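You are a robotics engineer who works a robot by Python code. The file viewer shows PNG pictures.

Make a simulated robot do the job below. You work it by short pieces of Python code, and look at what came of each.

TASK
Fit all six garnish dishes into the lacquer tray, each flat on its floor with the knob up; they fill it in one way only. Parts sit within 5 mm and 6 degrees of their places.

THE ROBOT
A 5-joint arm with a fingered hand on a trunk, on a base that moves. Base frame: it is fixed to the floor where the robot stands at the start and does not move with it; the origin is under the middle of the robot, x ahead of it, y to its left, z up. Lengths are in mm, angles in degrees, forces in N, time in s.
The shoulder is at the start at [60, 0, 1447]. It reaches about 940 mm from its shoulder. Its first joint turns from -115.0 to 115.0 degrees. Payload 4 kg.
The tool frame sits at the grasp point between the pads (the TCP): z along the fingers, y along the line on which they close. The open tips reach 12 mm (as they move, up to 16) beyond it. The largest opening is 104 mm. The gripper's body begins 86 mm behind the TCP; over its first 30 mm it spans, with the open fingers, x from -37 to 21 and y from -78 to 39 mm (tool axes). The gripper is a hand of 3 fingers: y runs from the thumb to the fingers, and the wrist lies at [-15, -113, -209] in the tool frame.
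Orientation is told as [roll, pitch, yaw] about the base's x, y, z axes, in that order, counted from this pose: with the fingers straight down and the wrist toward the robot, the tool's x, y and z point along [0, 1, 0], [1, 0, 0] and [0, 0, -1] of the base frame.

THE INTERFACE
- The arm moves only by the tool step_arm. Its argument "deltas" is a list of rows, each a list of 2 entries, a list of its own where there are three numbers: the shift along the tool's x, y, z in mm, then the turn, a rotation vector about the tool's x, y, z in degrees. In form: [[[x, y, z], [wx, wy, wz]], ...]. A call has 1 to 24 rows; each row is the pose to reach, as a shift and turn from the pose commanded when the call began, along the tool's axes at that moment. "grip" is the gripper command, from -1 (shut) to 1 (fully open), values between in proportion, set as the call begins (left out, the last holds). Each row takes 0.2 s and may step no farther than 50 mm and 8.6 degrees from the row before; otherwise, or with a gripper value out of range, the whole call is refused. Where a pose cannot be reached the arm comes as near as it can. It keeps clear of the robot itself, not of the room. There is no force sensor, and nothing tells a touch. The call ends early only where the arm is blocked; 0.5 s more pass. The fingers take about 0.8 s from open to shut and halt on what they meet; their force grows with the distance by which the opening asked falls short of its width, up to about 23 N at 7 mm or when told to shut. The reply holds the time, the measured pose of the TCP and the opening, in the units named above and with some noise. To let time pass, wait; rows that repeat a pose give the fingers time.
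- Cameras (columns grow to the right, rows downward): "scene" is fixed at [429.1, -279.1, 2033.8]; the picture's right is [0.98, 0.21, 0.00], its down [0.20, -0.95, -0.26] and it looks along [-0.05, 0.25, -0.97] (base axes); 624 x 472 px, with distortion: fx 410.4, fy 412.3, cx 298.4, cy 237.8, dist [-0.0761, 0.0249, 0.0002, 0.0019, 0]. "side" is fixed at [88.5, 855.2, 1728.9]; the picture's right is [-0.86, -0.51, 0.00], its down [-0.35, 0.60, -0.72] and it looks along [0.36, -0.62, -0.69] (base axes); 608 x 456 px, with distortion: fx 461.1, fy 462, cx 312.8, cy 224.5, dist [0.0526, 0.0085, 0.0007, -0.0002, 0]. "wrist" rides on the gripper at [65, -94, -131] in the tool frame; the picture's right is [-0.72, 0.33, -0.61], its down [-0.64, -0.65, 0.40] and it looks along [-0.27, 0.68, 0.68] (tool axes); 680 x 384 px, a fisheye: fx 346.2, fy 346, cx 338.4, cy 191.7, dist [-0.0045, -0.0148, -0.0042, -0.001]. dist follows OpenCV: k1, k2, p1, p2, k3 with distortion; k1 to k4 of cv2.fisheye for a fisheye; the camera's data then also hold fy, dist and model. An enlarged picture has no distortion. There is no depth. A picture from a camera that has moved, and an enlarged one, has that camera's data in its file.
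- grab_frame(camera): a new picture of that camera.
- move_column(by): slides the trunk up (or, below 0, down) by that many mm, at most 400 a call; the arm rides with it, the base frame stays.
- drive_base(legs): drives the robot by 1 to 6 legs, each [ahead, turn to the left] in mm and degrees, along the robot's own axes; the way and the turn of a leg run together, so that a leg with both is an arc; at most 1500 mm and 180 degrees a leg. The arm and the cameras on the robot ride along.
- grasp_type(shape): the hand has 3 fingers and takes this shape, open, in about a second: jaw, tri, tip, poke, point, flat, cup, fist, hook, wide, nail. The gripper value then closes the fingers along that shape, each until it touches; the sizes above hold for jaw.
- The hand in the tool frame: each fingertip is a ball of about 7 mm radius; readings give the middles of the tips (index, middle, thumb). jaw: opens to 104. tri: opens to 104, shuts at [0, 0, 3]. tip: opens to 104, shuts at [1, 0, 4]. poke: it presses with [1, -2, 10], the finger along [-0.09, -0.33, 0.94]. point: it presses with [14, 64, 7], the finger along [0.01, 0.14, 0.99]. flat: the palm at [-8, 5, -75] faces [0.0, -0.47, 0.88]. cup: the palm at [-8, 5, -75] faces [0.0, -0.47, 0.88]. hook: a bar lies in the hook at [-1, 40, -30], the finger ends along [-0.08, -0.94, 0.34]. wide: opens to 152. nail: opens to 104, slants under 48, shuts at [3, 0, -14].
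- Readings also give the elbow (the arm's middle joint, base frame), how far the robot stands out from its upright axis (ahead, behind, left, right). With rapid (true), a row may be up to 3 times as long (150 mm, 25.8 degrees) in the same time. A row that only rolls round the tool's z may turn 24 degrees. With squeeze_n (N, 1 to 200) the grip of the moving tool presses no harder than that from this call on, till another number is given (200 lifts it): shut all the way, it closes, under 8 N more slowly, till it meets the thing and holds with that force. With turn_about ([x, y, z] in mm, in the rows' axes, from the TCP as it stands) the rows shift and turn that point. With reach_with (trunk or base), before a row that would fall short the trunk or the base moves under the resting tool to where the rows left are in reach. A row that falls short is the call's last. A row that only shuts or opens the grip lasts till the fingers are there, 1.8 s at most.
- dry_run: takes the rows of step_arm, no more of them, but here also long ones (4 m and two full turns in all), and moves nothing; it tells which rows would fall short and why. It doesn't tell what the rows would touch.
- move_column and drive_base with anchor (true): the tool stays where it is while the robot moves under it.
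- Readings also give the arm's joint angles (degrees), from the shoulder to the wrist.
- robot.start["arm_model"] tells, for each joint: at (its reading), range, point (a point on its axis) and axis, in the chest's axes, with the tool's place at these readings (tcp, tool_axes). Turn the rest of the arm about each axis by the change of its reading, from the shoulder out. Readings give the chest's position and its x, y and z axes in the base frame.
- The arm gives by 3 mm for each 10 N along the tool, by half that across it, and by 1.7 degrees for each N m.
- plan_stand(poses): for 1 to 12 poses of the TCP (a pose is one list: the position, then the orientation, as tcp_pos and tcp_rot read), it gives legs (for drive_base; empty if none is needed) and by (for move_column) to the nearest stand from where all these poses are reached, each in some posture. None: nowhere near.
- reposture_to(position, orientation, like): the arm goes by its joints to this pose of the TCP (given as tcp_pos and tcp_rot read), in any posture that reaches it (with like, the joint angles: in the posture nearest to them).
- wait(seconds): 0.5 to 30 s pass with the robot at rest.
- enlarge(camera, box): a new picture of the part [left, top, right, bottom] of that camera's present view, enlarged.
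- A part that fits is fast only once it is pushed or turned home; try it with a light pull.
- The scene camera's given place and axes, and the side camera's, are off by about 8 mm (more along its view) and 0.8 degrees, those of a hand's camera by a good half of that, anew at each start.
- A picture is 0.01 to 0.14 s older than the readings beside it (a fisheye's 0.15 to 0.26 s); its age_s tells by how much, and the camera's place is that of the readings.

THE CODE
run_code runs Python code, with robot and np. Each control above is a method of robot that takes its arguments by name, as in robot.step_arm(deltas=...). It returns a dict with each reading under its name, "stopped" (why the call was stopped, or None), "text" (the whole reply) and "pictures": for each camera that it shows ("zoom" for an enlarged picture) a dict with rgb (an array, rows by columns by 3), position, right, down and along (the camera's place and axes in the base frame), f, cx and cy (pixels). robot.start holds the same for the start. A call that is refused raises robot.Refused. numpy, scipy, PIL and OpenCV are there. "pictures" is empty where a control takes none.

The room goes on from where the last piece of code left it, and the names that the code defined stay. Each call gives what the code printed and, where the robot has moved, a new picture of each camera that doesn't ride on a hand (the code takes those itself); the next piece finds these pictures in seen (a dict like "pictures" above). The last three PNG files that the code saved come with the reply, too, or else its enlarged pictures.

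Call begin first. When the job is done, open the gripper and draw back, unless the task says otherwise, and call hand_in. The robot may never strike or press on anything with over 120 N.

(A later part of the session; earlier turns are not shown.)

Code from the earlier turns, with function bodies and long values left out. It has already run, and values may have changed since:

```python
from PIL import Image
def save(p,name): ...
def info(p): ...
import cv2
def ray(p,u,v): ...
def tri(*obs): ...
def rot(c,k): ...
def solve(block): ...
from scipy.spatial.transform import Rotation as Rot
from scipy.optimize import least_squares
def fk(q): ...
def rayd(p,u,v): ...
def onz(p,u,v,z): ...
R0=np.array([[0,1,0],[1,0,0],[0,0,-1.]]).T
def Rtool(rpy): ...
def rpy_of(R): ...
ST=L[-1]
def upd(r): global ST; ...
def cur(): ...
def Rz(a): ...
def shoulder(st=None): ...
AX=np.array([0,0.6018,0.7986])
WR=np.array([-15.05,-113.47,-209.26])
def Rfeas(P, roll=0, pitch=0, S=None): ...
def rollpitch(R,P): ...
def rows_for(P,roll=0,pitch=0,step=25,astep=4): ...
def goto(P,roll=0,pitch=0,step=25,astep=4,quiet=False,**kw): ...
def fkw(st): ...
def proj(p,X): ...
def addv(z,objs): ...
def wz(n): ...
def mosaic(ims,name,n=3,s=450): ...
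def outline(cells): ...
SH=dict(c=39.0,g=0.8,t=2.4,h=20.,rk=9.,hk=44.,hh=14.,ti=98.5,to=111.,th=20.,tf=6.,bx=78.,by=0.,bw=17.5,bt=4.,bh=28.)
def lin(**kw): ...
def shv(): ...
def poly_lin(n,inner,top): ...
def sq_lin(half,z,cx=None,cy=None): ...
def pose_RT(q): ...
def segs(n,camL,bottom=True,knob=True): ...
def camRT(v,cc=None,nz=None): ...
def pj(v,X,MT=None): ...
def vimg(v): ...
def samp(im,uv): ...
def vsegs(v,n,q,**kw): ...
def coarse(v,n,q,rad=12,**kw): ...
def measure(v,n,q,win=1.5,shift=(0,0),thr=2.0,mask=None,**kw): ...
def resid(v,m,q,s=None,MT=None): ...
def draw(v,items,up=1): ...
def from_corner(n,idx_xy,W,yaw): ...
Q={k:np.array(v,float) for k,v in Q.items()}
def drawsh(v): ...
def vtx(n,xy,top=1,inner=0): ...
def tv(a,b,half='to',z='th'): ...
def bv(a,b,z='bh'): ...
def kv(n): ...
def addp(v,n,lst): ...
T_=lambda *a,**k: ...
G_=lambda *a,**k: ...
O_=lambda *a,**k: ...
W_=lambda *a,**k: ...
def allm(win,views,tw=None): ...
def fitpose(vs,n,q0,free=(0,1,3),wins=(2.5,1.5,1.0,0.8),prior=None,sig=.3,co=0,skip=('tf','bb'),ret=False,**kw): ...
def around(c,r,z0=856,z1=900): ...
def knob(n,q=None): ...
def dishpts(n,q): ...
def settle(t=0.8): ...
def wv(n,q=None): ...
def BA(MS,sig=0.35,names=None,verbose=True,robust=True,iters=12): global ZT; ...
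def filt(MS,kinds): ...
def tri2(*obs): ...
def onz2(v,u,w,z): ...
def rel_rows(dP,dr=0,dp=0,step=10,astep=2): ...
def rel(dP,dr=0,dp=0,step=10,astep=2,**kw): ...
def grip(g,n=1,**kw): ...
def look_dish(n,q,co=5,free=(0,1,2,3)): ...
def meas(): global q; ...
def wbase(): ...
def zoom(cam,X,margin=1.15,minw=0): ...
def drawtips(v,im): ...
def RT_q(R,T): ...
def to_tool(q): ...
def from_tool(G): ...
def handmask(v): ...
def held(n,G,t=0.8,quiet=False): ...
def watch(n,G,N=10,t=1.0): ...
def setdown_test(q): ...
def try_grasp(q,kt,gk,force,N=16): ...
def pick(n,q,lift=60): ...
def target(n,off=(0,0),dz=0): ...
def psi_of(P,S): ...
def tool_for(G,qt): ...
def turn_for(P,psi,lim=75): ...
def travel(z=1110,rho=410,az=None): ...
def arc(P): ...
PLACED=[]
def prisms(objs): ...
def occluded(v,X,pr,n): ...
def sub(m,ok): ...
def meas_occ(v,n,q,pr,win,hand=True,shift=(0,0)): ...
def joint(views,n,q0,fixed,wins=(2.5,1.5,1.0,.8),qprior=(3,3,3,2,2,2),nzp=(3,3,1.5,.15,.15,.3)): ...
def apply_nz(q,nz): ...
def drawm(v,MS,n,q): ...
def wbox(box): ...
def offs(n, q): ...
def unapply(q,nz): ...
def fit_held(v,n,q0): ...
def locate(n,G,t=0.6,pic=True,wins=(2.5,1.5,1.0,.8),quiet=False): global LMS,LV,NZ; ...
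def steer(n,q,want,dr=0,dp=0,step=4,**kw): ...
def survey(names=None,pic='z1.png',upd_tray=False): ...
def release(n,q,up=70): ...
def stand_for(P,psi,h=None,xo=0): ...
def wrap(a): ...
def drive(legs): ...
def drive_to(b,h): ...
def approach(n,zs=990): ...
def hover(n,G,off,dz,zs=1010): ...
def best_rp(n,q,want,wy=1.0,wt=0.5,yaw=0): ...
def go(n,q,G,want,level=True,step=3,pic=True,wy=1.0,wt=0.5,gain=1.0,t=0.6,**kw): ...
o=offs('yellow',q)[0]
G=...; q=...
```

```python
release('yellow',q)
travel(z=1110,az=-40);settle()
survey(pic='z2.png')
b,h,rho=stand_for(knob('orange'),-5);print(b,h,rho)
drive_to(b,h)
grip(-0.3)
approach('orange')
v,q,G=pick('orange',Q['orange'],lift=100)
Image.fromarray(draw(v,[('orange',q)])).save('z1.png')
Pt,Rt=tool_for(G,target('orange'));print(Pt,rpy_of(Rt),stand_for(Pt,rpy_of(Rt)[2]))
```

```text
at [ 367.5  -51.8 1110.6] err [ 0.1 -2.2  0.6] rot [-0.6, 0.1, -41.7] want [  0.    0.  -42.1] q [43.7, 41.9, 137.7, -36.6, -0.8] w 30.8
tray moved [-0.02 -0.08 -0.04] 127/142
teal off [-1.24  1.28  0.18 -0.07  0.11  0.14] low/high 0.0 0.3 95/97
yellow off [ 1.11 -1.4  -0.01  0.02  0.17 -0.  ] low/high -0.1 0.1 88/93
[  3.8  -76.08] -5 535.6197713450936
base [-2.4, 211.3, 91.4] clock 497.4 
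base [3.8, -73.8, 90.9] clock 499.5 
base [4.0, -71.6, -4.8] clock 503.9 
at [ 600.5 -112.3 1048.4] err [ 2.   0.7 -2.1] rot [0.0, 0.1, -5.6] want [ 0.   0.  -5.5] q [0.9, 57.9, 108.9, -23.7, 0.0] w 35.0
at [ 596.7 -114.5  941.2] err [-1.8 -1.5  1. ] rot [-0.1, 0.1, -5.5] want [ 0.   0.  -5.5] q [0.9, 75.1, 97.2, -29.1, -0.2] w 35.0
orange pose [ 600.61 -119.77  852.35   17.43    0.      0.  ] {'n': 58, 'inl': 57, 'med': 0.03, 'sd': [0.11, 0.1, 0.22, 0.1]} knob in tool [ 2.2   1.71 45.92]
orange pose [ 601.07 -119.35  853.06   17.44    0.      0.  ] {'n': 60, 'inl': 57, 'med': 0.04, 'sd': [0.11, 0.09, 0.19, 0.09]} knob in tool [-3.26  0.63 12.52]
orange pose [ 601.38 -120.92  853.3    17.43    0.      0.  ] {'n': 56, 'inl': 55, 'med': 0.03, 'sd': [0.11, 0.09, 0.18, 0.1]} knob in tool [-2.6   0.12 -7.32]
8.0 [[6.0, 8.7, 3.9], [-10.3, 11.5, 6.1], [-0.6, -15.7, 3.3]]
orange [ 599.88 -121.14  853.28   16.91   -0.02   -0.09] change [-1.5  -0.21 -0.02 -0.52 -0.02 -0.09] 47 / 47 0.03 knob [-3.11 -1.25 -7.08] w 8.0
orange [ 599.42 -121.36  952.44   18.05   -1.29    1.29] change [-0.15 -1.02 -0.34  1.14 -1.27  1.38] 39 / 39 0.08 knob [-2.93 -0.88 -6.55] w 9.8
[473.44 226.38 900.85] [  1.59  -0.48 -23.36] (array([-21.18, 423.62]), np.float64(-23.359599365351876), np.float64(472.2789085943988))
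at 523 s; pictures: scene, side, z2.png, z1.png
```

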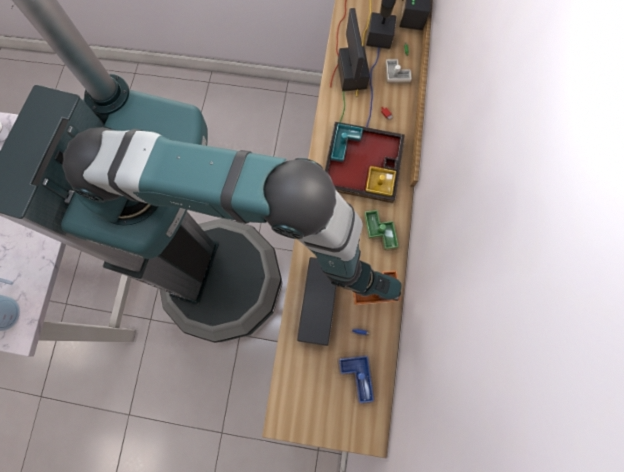

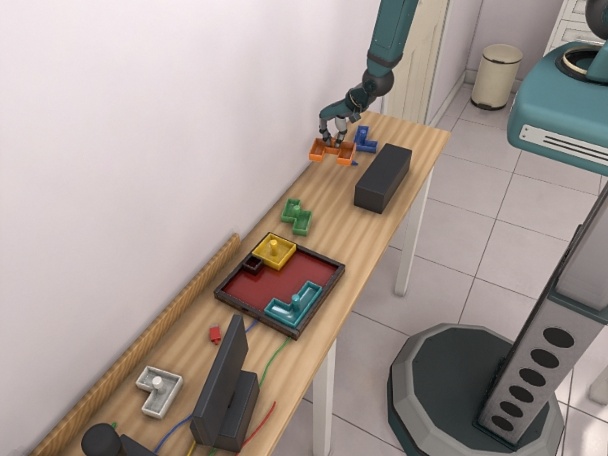

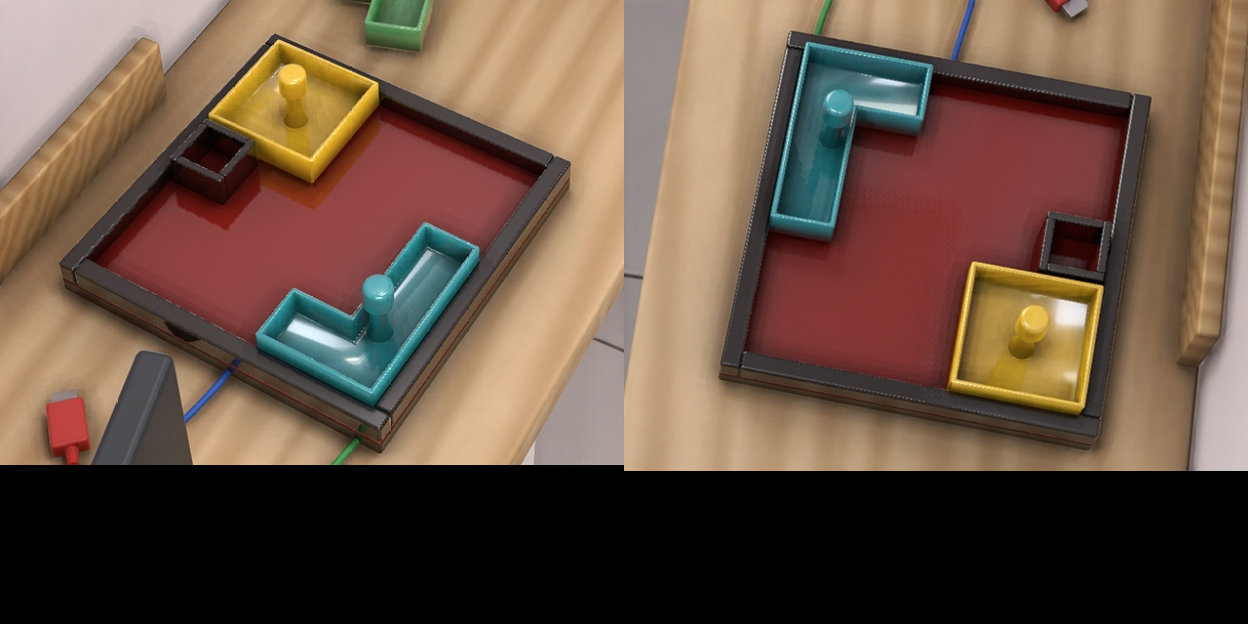

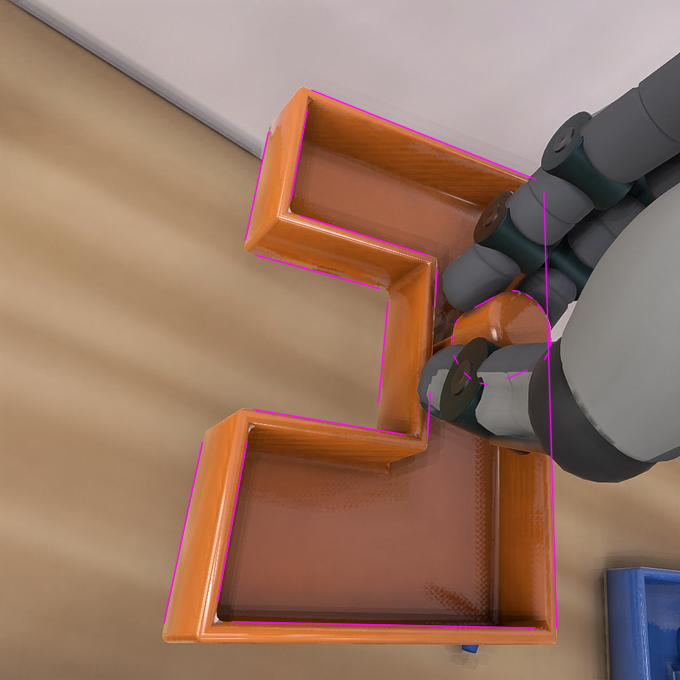

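```python
def carry(n,G,off=(0,0),adj=0):
    Pt,Rt=tool_for(G,target(n,off));psi=rpy_of(Rt)[2]+adj;b,h,rho=stand_for(Pt,psi);print('stand',psi,b,h,rho)
    travel(z=1110,az=ST['robot x, y, heading'][2]-40)
    drive_to(b,h)
    v,q,G=held(n,G)
    Pt,Rt=tool_for(G,target(n,off));print('need',rpy_of(Rt),'get',psi_of(Pt,shoulder()),turn_for(Pt,rpy_of(Rt)[2]))
    return G
G=carry('orange',G,adj=0.4)
NZ=np.zeros(6)
hover('orange',G,(0,0),52)
q,G=locate('orange',G,wins=(4,3,2,1.2,.8))
print(best_rp('orange',q,(0.5,0.5,22)))
```

```text
stand -22.959599365351878 [-20.97 419.49] -22.959599365351878 470.572693094171
at [ 353.9 -364.  1109.3] err [-0.8  1.5 -0.7] rot [-0.1, 0.3, -46.6] want [  0.    0.  -46.9] q [42.1, 41.9, 137.5, -36.2, -0.2] w 8.6
base [7.1, -69.2, 93.4] clock 532.9 
base [-25.3, 418.7, 93.2] clock 535.6 
base [-24.8, 417.7, -23.0] clock 540.8 
orange [ 205.18   24.34 1072.47  -44.59   -3.91    2.87] change [-1.41 -0.48  0.2  -2.83 -2.48  1.41] 32 / 32 0.07 knob [-2.23 -0.3  -6.31] w 9.5
need [  4.36  -1.04 -20.64] get -22.633846831758863 (np.float64(-38.98523213646962), np.float64(0.002248820050361644))
at [ 473.5  227.3 1028.7] err [0.8 1.  0.5] rot [0.1, -0.3, -22.8] want [  0.    0.  -22.6] q [-0.2, 58.8, 119.4, -35.6, 0.1] w 9.5
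at [472.7 227.2 952.9] err [ 0.   0.9 -0.3] rot [0.0, 0.1, -22.7] want [  0.    0.  -22.6] q [-0.3, 71.7, 110.3, -38.9, 0.0] w 9.5
orange off [-2.54 -0.68 52.04 -2.19 -3.76  3.04] low/high 45.5 56.9 knob [-2.32 -0.35 -6.52] tcpz 953.3 nz [-0.27  0.57 -0.63] | vs wrist 0.6
      wr/tr 7/7 wr/te 7/7 wr/ye 24/26 wr/or 33/33 wr/tr 25/27 wr/te 5/5 wr/ye 30/32 wr/or 19/20 si/or 47/49 sc/or 31/33
(array([-1.18,  1.2 ]), array([-4.9 ,  2.14, -0.96]))
at 548 s; pictures: scene, side, z1.png
```

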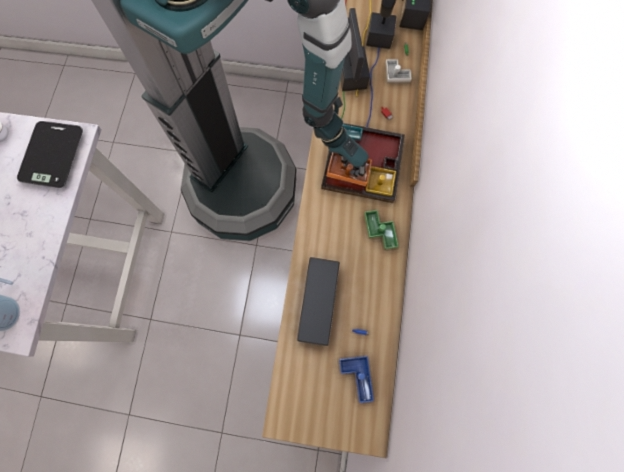

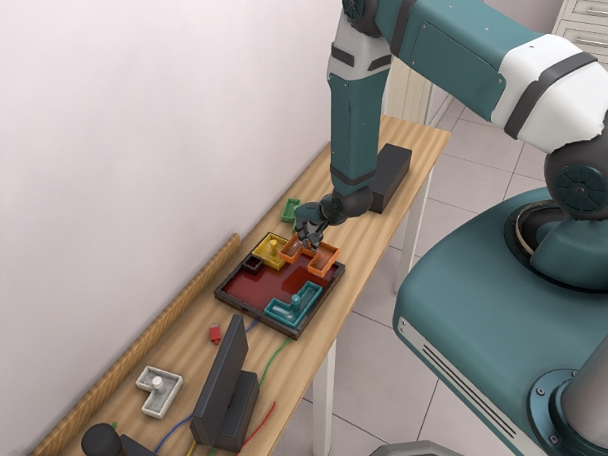

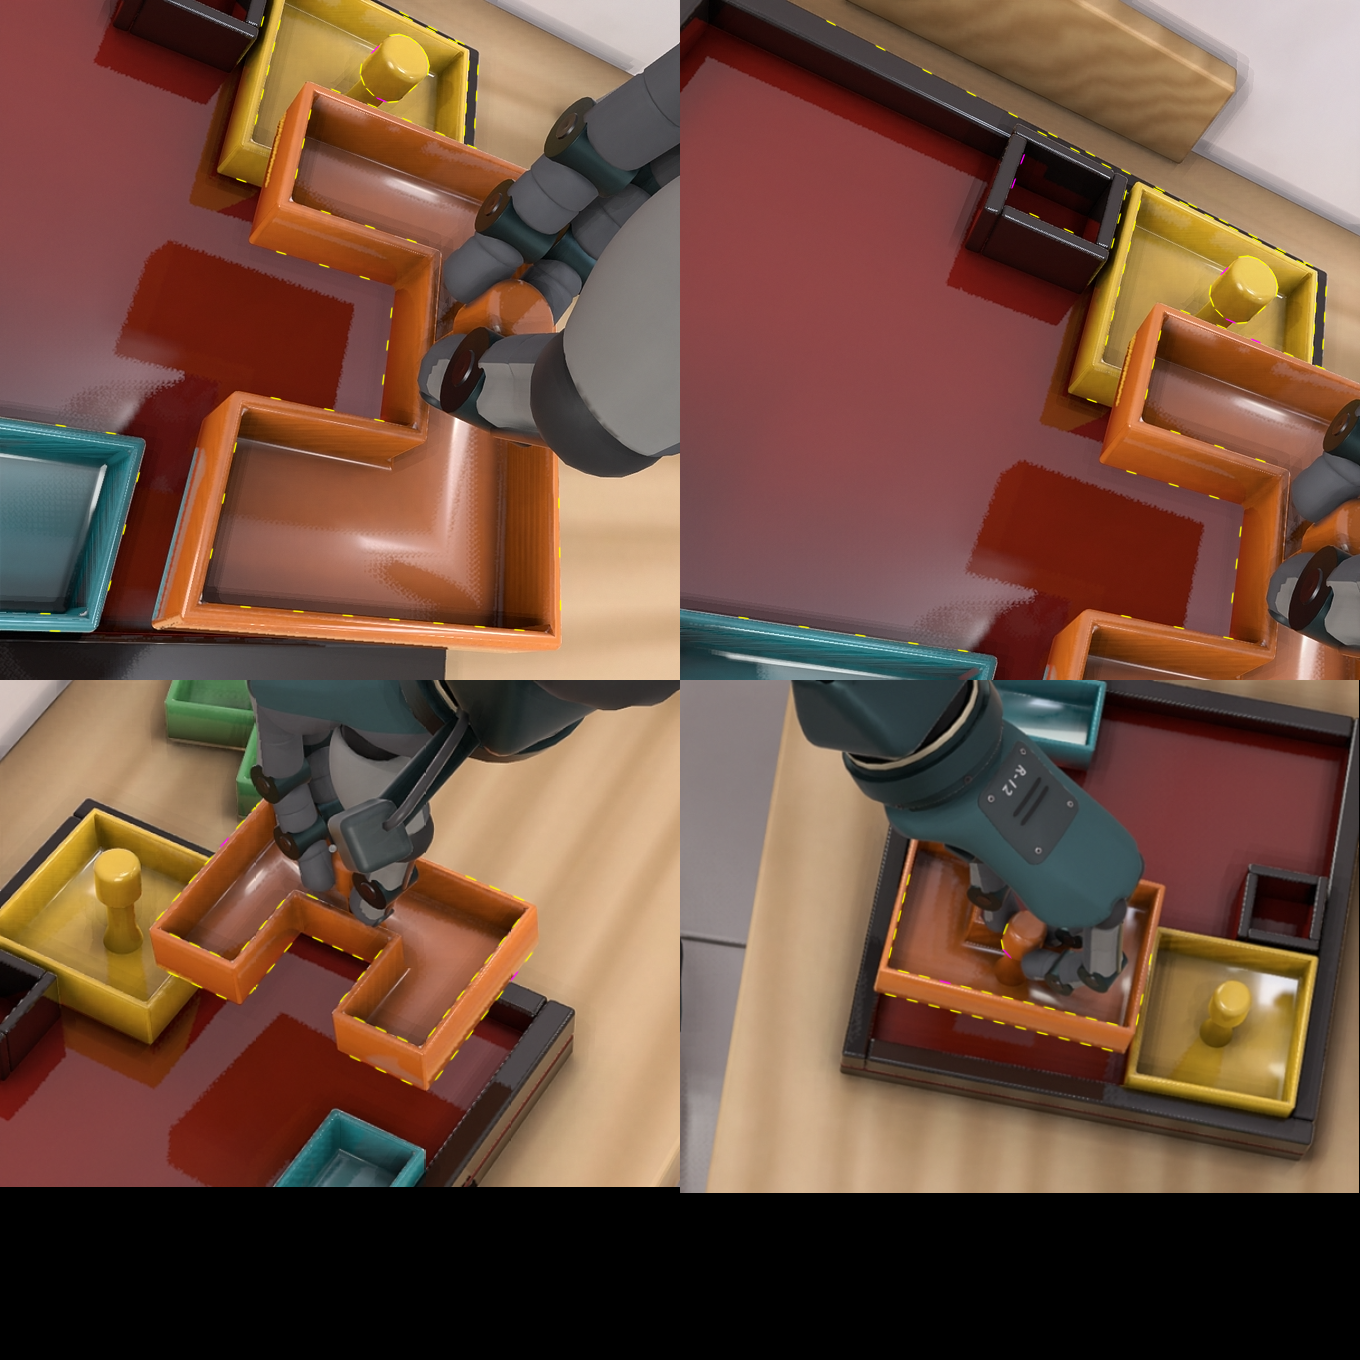

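```python
def need(n,G,off=(0,0),dz=10):
    Pt,Rt=tool_for(G,target(n,off,dz))
    def Rl(x): return Rz(x[2])@Rot.from_euler('y',-x[1],degrees=True).as_matrix()@R0@Rot.from_rotvec(AX*np.radians(x[0])).as_matrix()
    x=least_squares(lambda x:Rot.from_matrix(Rl(x).T@Rt).as_rotvec(),[0,0,rpy_of(Rt)[2]]).x
    return Pt,x   # roll, pitch, azimuth
def az_at(P,roll,pitch,S):
    Rl=Rot.from_euler('y',-pitch,degrees=True).as_matrix()@R0@Rot.from_rotvec(AX*np.radians(roll)).as_matrix()
    d=np.array(P[:2])-S;return np.degrees(np.arctan2(d[1],d[0])-np.arcsin(-(Rl@WR)[1]/np.hypot(*d)))
def fine_stand(Pt,x,lim=45):
    bx,by,h0=ST['robot x, y, heading'];b=np.array([bx,by]);u=lambda a:np.array([np.cos(np.radians(a)),np.sin(np.radians(a))])
    hs=np.arange(x[2]-lim,x[2]+lim,.05);e=np.array([az_at(Pt,x[0],x[1],b+60*u(a))-x[2] for a in hs]);i=np.abs(e).argmin();h=hs[i];d=0
    if abs(e[i])>.3:
        ds=np.arange(-50,60,.5);e2=np.array([az_at(Pt,x[0],x[1],b+(60+k)*u(h))-x[2] for k in ds]);d=ds[np.abs(e2).argmin()]
    return h-h0,d
def hover2(n,G,off,dz,zs=1010):
    Pt,x=need(n,G,off,dz);e=az_at(Pt,x[0],x[1],shoulder())-x[2];print('need',x,'az error',e)
    arc([Pt[0],Pt[1],max(zs,cur()[0][2]-80)]);goto(Pt,x[0]+e*.9,x[1],step=20)
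Pt,x=need('orange',G);tn,d=fine_stand(Pt,x,50);print(x,tn,d)
rel([0,0,90],step=20)
drive([[0,tn]]+([[d,0]] if abs(d)>3 else []))
v,q,G=held('orange',G,0.5)
hover2('orange',G,(0,0),40)
q,G=locate('orange',G,wins=(4,3,2,1.2,.8))
print(best_rp('orange',q,(0.5,0.5,22)))
```

```text
[  7.18   1.61 -14.9 ] -41.90308635141042 39.5
base [-8.2, 382.2, -64.4] clock 552.5 
orange [ 225.9   -96.78 1007.37  -44.65   -4.43    3.28] change [-0.36 -0.36 -0.13 -0.45 -0.91  0.18] 33 / 33 0.08 knob [-2.12 -0.21 -6.21] w 9.5
need [  8.64   1.61 -13.33] az error -1.7769115072758908
at [ 472.   226.6 1010.6] err [-0.6  0.3  0.6] rot [0.1, -0.1, -14.6] want [  0.    0.  -14.5] q [-50.1, 61.7, 118.6, -37.3, 0.1] w 9.1
at [474.  225.6 943.3] err [ 1.4 -0.7  2. ] rot [4.1, -1.6, -20.5] want [  4.4  -1.4 -20.6] q [-49.6, 74.1, 110.6, -43.5, 6.7] w 9.1
orange off [ 0.08  0.12 39.64 -0.21  0.49  1.7 ] low/high 37.7 41.8 knob [-2.65  0.31 -5.82] tcpz 941.9 nz [-0.87  1.16 -0.59] | vs wrist 0.4
      wr/tr 8/11 wr/te 6/6 wr/ye 22/25 wr/or 34/34 wr/tr 17/25 wr/te 5/5 wr/ye 27/30 wr/or 21/21 si/or 47/54 sc/or 30/33
(array([-0.16,  1.76]), array([-0.07,  0.02, -0.01]))
at 559 s; pictures: scene, side, z1.png
```

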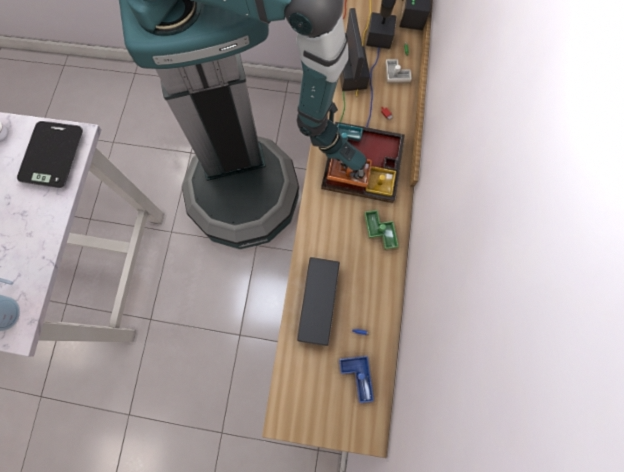

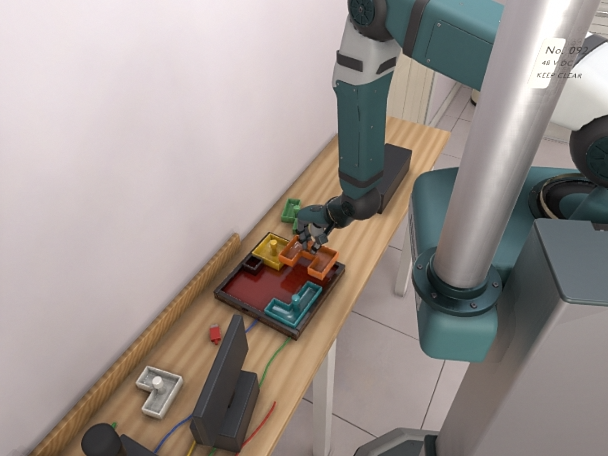

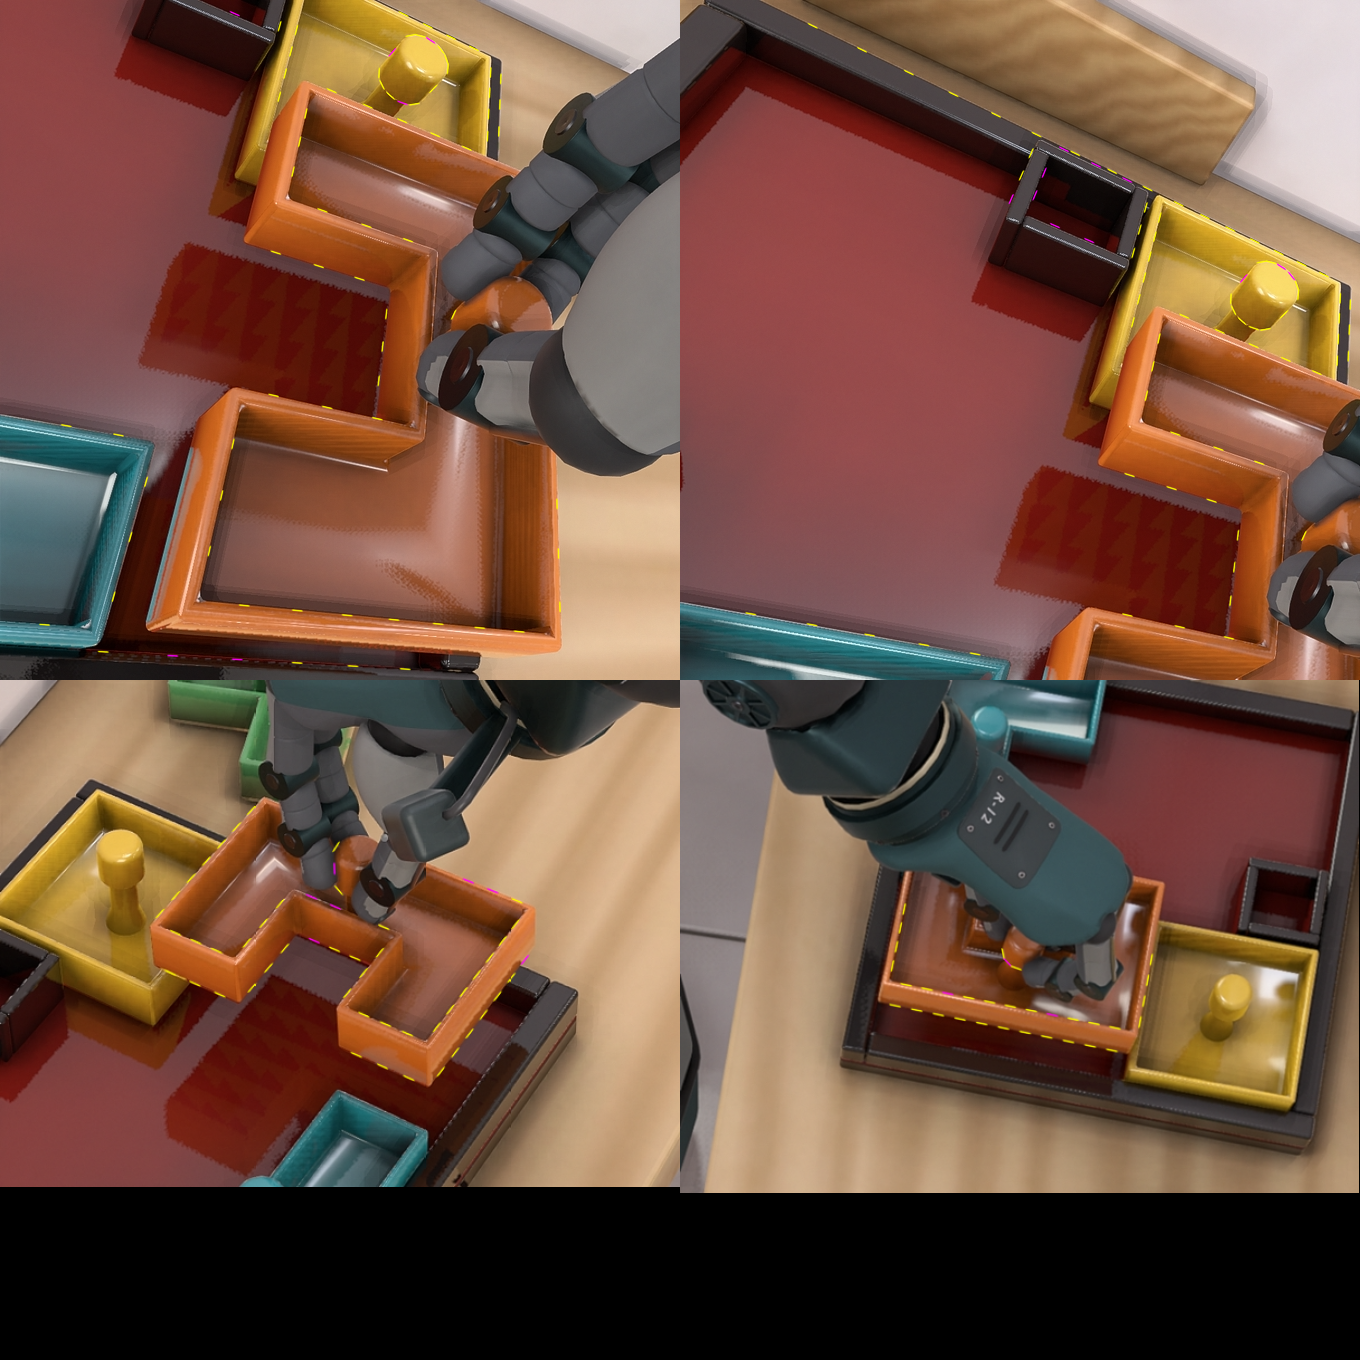

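```python
def outline_pts(n,q,z=0,ds=2.):
    s=shv();V=np.array([B@s for B in poly_lin(n,0,0)]);V[:,2]=z;pts=[]
    for a,b in zip(V,np.roll(V,-1,0)): pts+=list(a+(b-a)*np.linspace(0,1,int(np.linalg.norm(b-a)/ds)+1)[:,None])
    R,T=pose_RT(q);return np.array(pts)@R.T+T
def clear(n,q):
    X=outline_pts(n,q);out={}
    R,T=pose_RT(Q['tray']);L=(X-T)@R
    out['wall']=SH['ti']-np.abs(L[:,:2]).max()-.3
    d=np.abs(L[:,:2]-[SH['bx'],0])-SH['bw'];out['block']=(np.linalg.norm(np.maximum(d,0),axis=1)+np.minimum(d.max(1),0)).min()-.15
    for m in PLACED:
        if m==n: continue
        R,T=pose_RT(Q[m]);poly=(np.array([B@shv() for B in poly_lin(m,0,1)])@R.T+T)[:,:2].astype(np.float32)
        out[m]=min(-cv2.pointPolygonTest(poly,(float(x),float(y)),True) for x,y,_ in X)-.3
    out={k:round(float(v),1) for k,v in out.items() if v<8};print('      clear',out);return out
q,G=go('orange',q,G,(0,0,24),step=5,pic=False,t=.5);c=clear('orange',q)
if min(c['teal'],c['yellow'])>0.9:
    q,G=go('orange',q,G,(0.3,0.3,13.5),step=4,t=.5);c=clear('orange',q)
```

```text
roll,pitch [-0.24  1.76] left (tx,ty,yaw) [-0.11  0.03 -0.02]
orange off [-1.25  0.53 23.73 -0.19 -0.36  0.42] low/high 23.0 24.3 knob [-2.59  0.39 -5.65] tcpz 926.2 nz [-1.23  0.83 -0.62] | vs wrist 0.2
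      clear {'wall': -0.0, 'teal': 1.7, 'yellow': 3.3}
   roll,pitch [-0.09  0.32] left (tx,ty,yaw) [-0.49  0.13 -0.1 ]
orange off [ 0.18 -2.09 14.33  0.97 -2.78  0.14] low/high 11.7 15.8 knob [-2.78  0.17 -6.04] tcpz 915.8 nz [-0.9   1.01 -0.03] | vs wrist 0.2
      clear {'wall': -1.8, 'teal': 4.9, 'yellow': 1.6}
at 562 s; pictures: scene, side, z1.png
```

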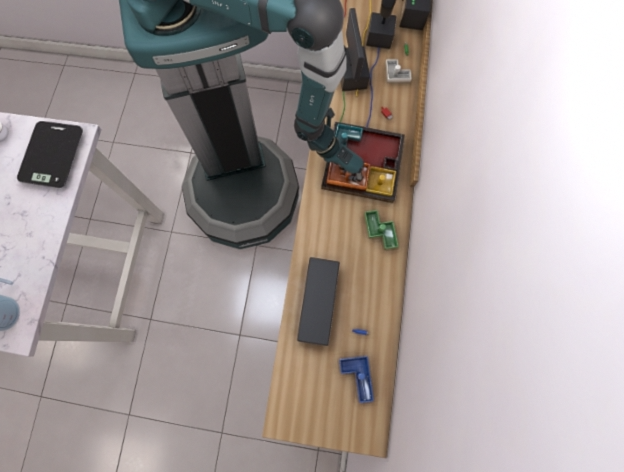

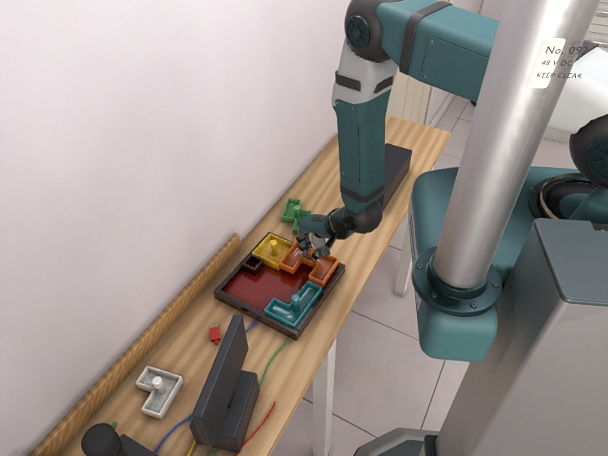

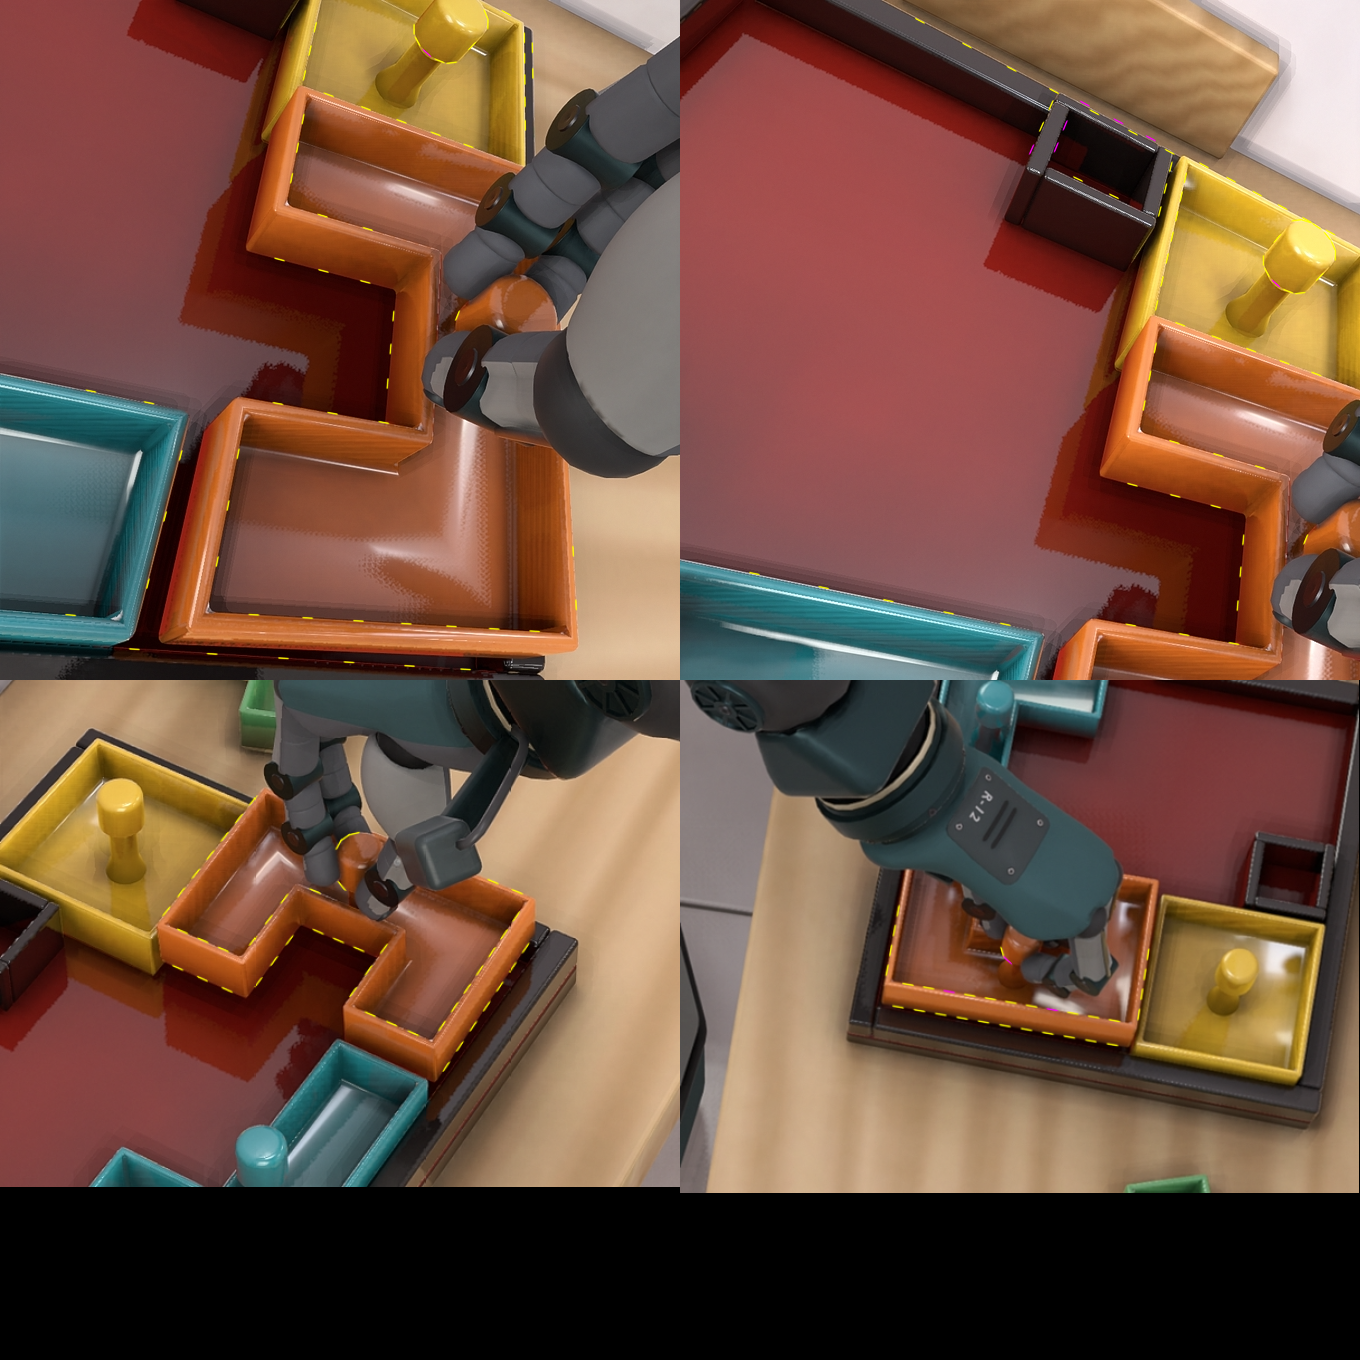

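```python
for i in range(4):
    q,G=go('orange',q,G,(1.0,1.2,12.5),step=2,t=.5,pic=False);c=clear('orange',q)
    if c['wall']>1.0: break
if c['wall']>1.0:
    o=offs('orange',q)[0]
    q,G=go('orange',q,G,(o[0],o[1],3.5),level=False,step=3,t=.5);c=clear('orange',q)
```

```text
roll,pitch [ 2.01 -0.57] left (tx,ty,yaw) [-1.36  0.37 -0.27]
orange off [ 1.27  2.27 11.78  0.58 -0.72  0.63] low/high 10.5 12.8 knob [-2.57  0.23 -6.11] tcpz 912.4 nz [-0.5  -0.12  0.85] | vs wrist 0.5
      clear {'wall': 2.0, 'teal': 0.3, 'yellow': 0.7}
orange off [ 0.82  2.05  4.37  0.58 -0.9   0.68] low/high 2.8 5.5 knob [-2.54  0.31 -6.07] tcpz 905.5 nz [-1.79  0.51  0.37] | vs wrist 0.3
      clear {'wall': 1.6, 'teal': 0.6, 'yellow': 1.2}
at 565 s; pictures: scene, side, z1.png
```

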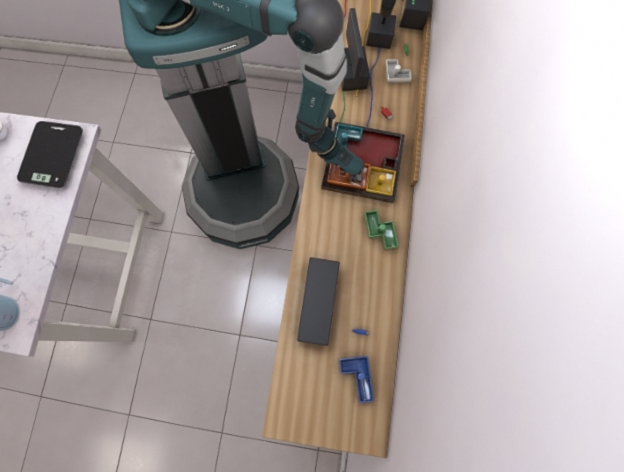

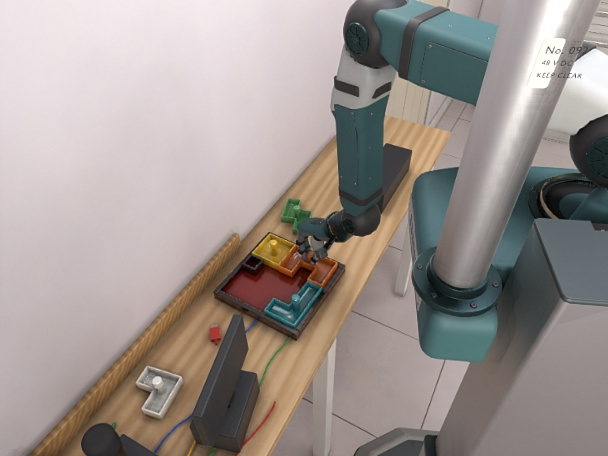

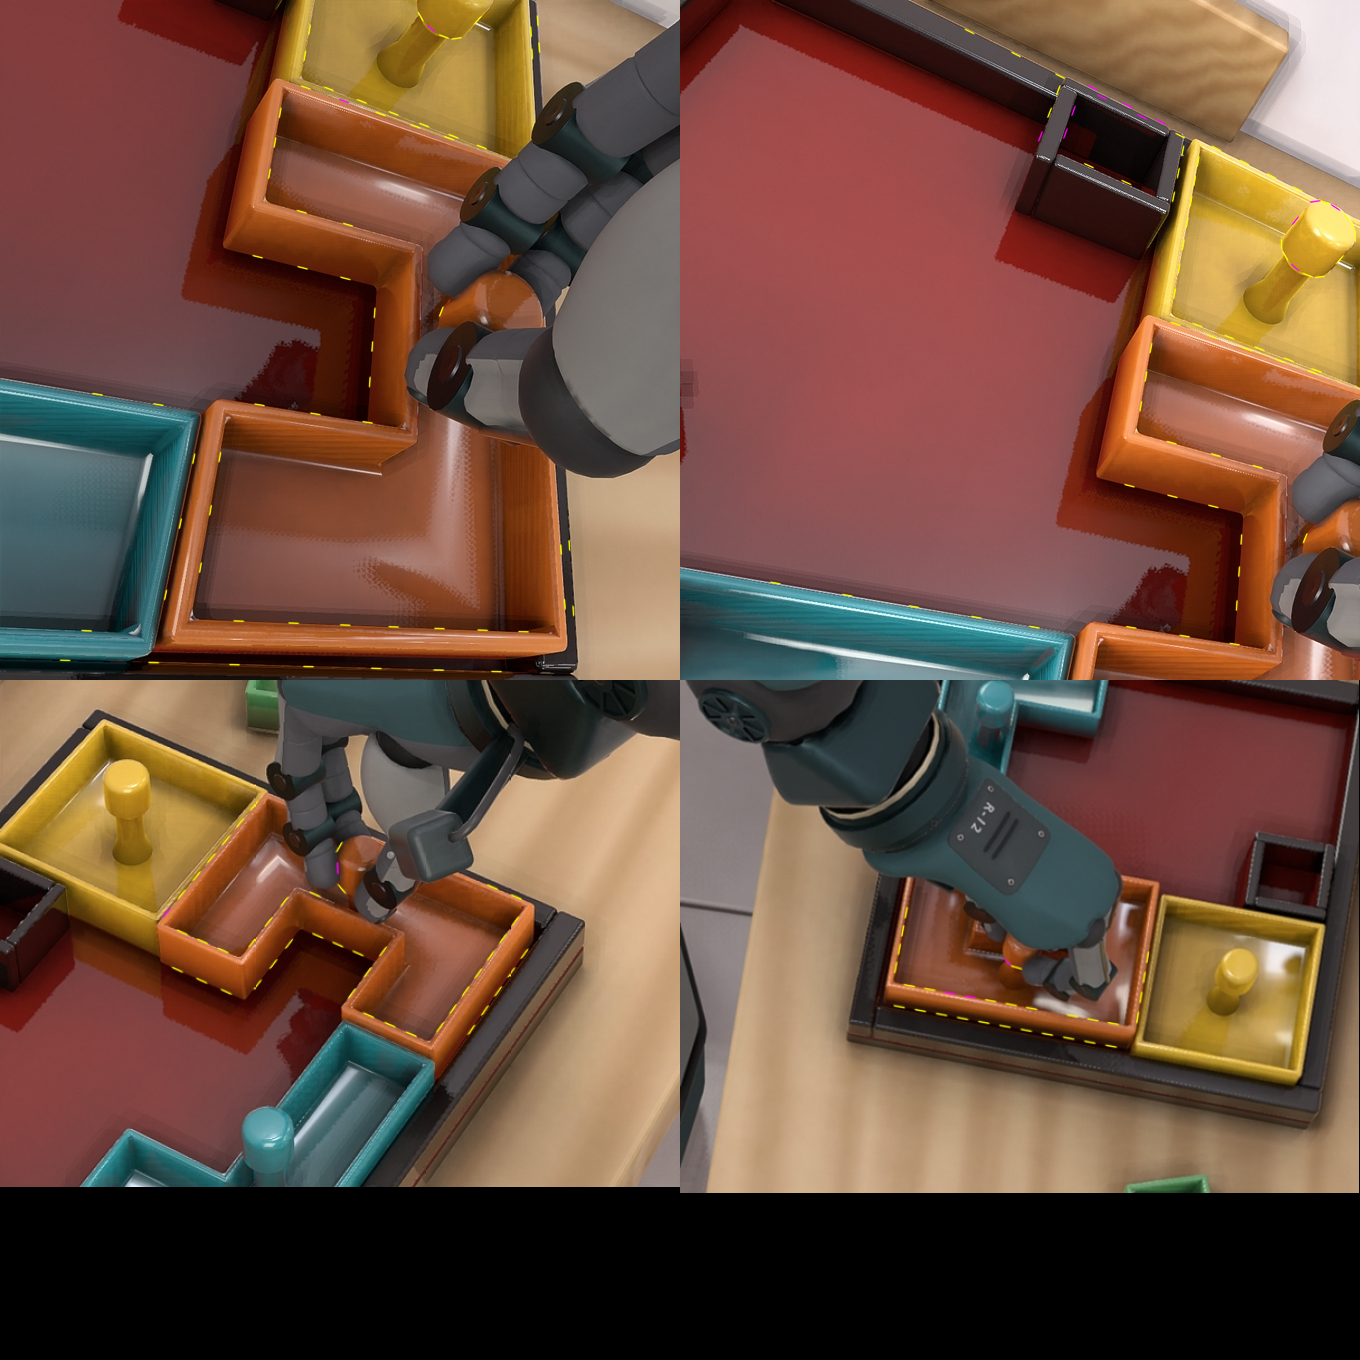

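```python
q,G=go('orange',q,G,(-0.6,-1.0,1.2),step=2,t=.5,pic=False)
q,G=go('orange',q,G,(-0.8,-2.0,-0.3),level=False,step=1,t=.5);c=clear('orange',q)
```

```text
roll,pitch [0.39 0.43] left (tx,ty,yaw) [-0.77  0.21 -0.16]
orange off [-0.7  -0.36  1.01 -1.08 -0.18 -0.52] low/high 0.3 1.6 knob [-2.3   0.25 -6.13] tcpz 902.6 nz [-0.46  0.71 -0.16] | vs wrist 0.1
orange off [-0.72 -1.4   0.05  0.03  0.34 -0.02] low/high -0.1 0.4 knob [-2.01  0.37 -6.36] tcpz 901.4 nz [ 0.39  0.78 -0.18] | vs wrist 0.2
      clear {'wall': -0.1, 'teal': 3.8, 'yellow': 3.0}
at 568 s; pictures: scene, side, z1.png
```

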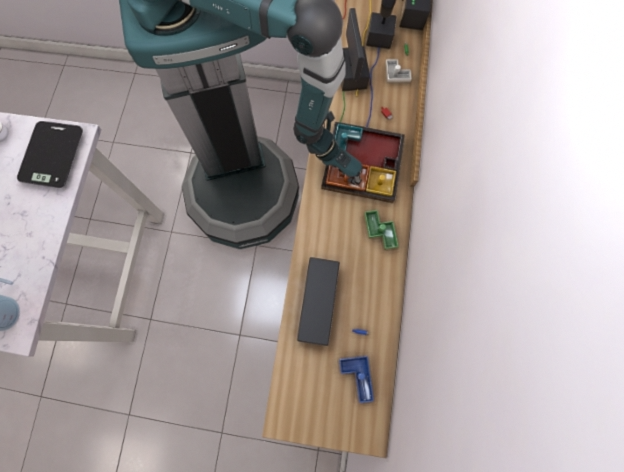

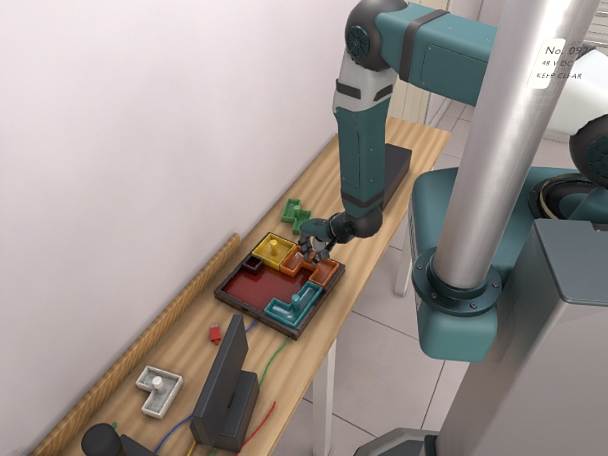

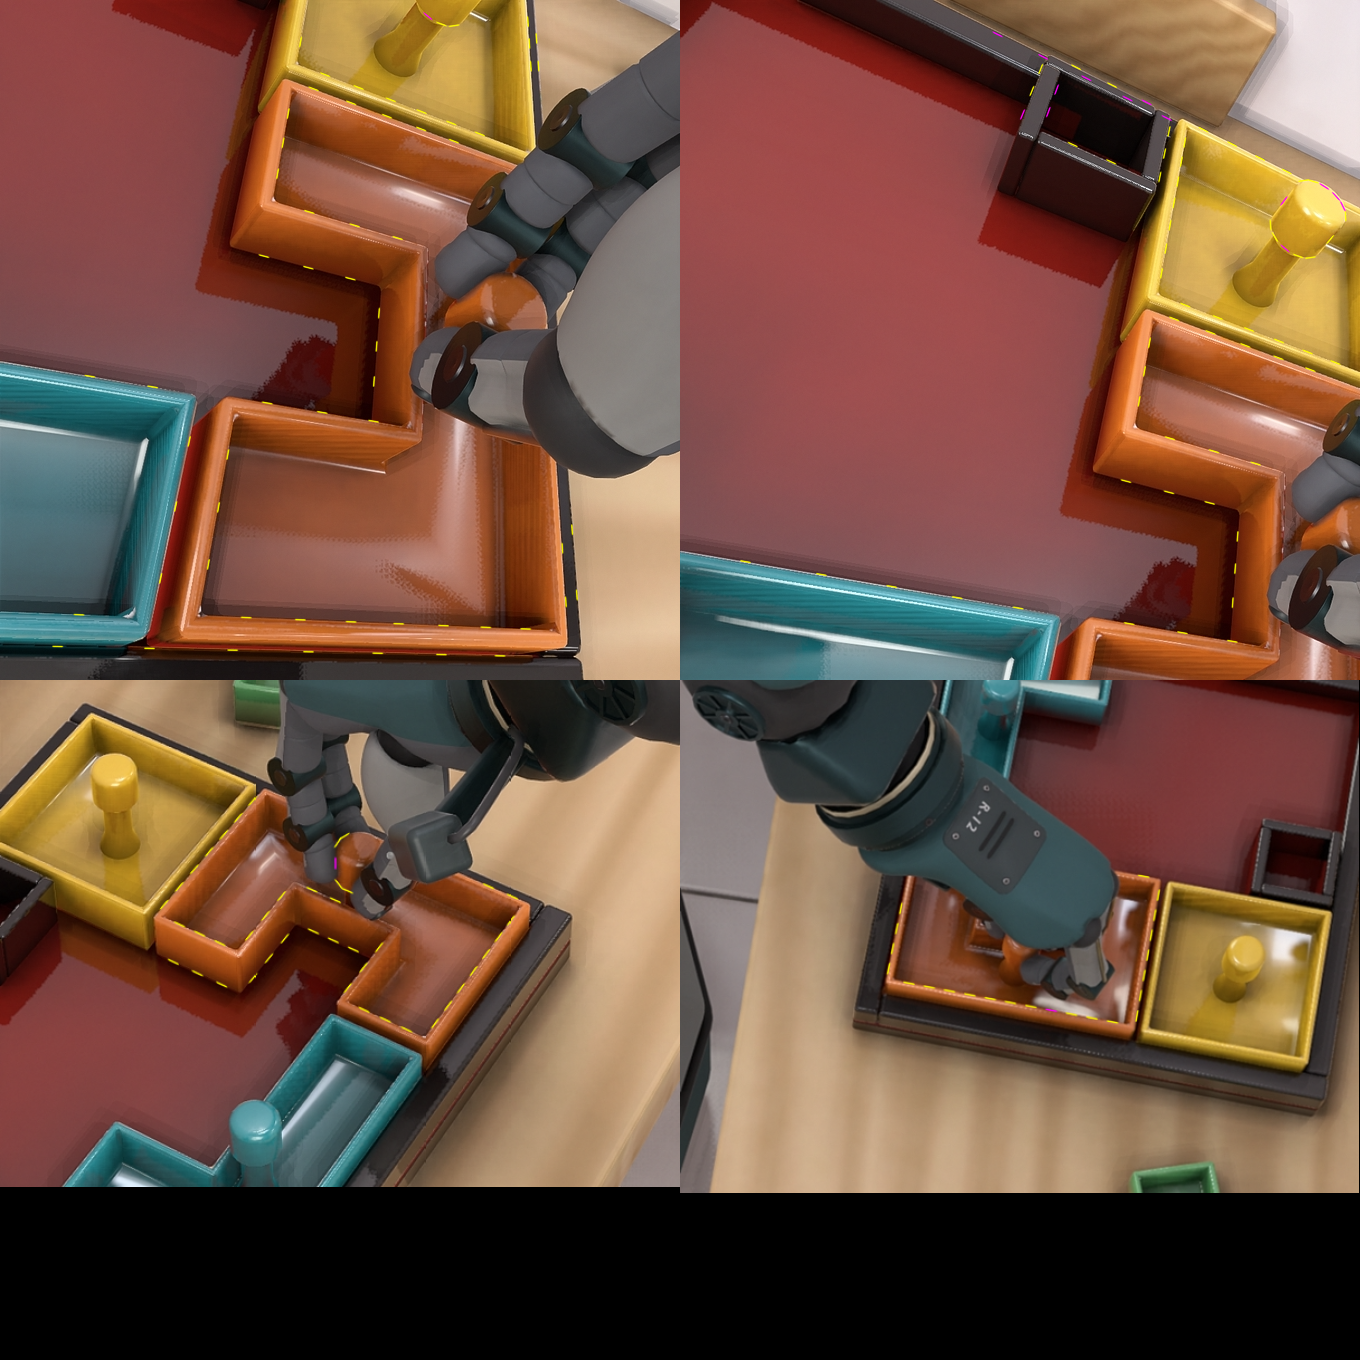

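```python
release('orange',q)
travel(z=1110,az=-70);settle()
drive([[0,70]])
travel(z=1110,az=-45);settle()
survey(pic='z2.png')
grip(-0.3)
approach('green')
v,q,G=pick('green',Q['green'],lift=100)
Image.fromarray(draw(v,[('green',q)])).save('z1.png')
Pt,x=need('green',G);print(Pt,x,stand_for(Pt,x[2]))
```

```text
at [ 157.4  -59.8 1111.7] err [-0.6 -2.7  1.7] rot [-0.3, 0.2, -71.8] want [  0.    0.  -72.1] q [7.6, 41.8, 137.0, -35.6, -0.6] w 32.4
base [-7.4, 380.3, 5.4] clock 582.3 
at [ 341.9   96.3 1109.3] err [-0.3  0.3 -0.7] rot [0.0, -0.2, -47.2] want [  0.    0.  -47.1] q [52.7, 42.3, 137.0, -36.4, -0.2] w 32.4
tray moved [-0.03 -0.1  -0.03] 132/142
teal off [-1.22  1.26  0.16 -0.04  0.13  0.11] low/high -0.0 0.3 92/94
yellow off [ 1.1  -1.42 -0.03 -0.02  0.18  0.07] low/high -0.2 0.2 82/86
orange off [-0.78 -1.42  0.05  0.02  0.15  0.04] low/high -0.1 0.2 108/112
at [ 598.9   90.1 1048.2] err [ 1.1  2.2 -0.5] rot [0.1, 0.0, -30.0] want [  0.   0. -30.] q [35.3, 64.1, 90.2, -11.3, 0.0] w 36.0
at [597.7  88.2 940.9] err [-0.1  0.3  0.7] rot [0.0, 0.1, -30.1] want [  0.   0. -30.] q [35.5, 80.7, 77.2, -14.9, -0.1] w 36.0
green pose [567.46 119.06 852.81  19.44   0.     0.  ] {'n': 49, 'inl': 46, 'med': 0.07, 'sd': [0.1, 0.15, 0.29, 0.11]} knob in tool [ 0.07  1.26 45.67]
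green pose [566.77 118.27 852.36  19.41   0.     0.  ] {'n': 43, 'inl': 42, 'med': 0.08, 'sd': [0.1, 0.16, 0.27, 0.12]} knob in tool [-3.35  0.24 12.54]
green pose [568.3  118.62 852.74  19.45   0.     0.  ] {'n': 45, 'inl': 43, 'med': 0.08, 'sd': [0.1, 0.17, 0.24, 0.13]} knob in tool [-3.34  1.06 -7.04]
9.7 [[5.7, 10.1, 4.1], [-11.7, 12.9, 3.8], [1.4, -13.9, 2.6]]
green [568.22 118.85 852.71  19.19   0.07  -0.33] change [-0.18  0.33  0.07 -0.26  0.07 -0.33] 24 / 24 0.06 knob [-3.68  0.75 -7.18] w 10.1
green [566.61 117.9  951.71  17.86  -0.35  -0.47] change [ 0.59  0.27 -0.48 -1.23 -0.5  -0.21] 22 / 24 0.08 knob [-3.95  0.5  -7.12] w 8.8
[509.16 358.97 910.18] [-0.52 -0.67 41.63] (array([   5.44, -108.89]), np.float64(41.632580145772025), np.float64(627.3138361286792))
at 605 s; pictures: scene, side, z2.png, z1.png
```

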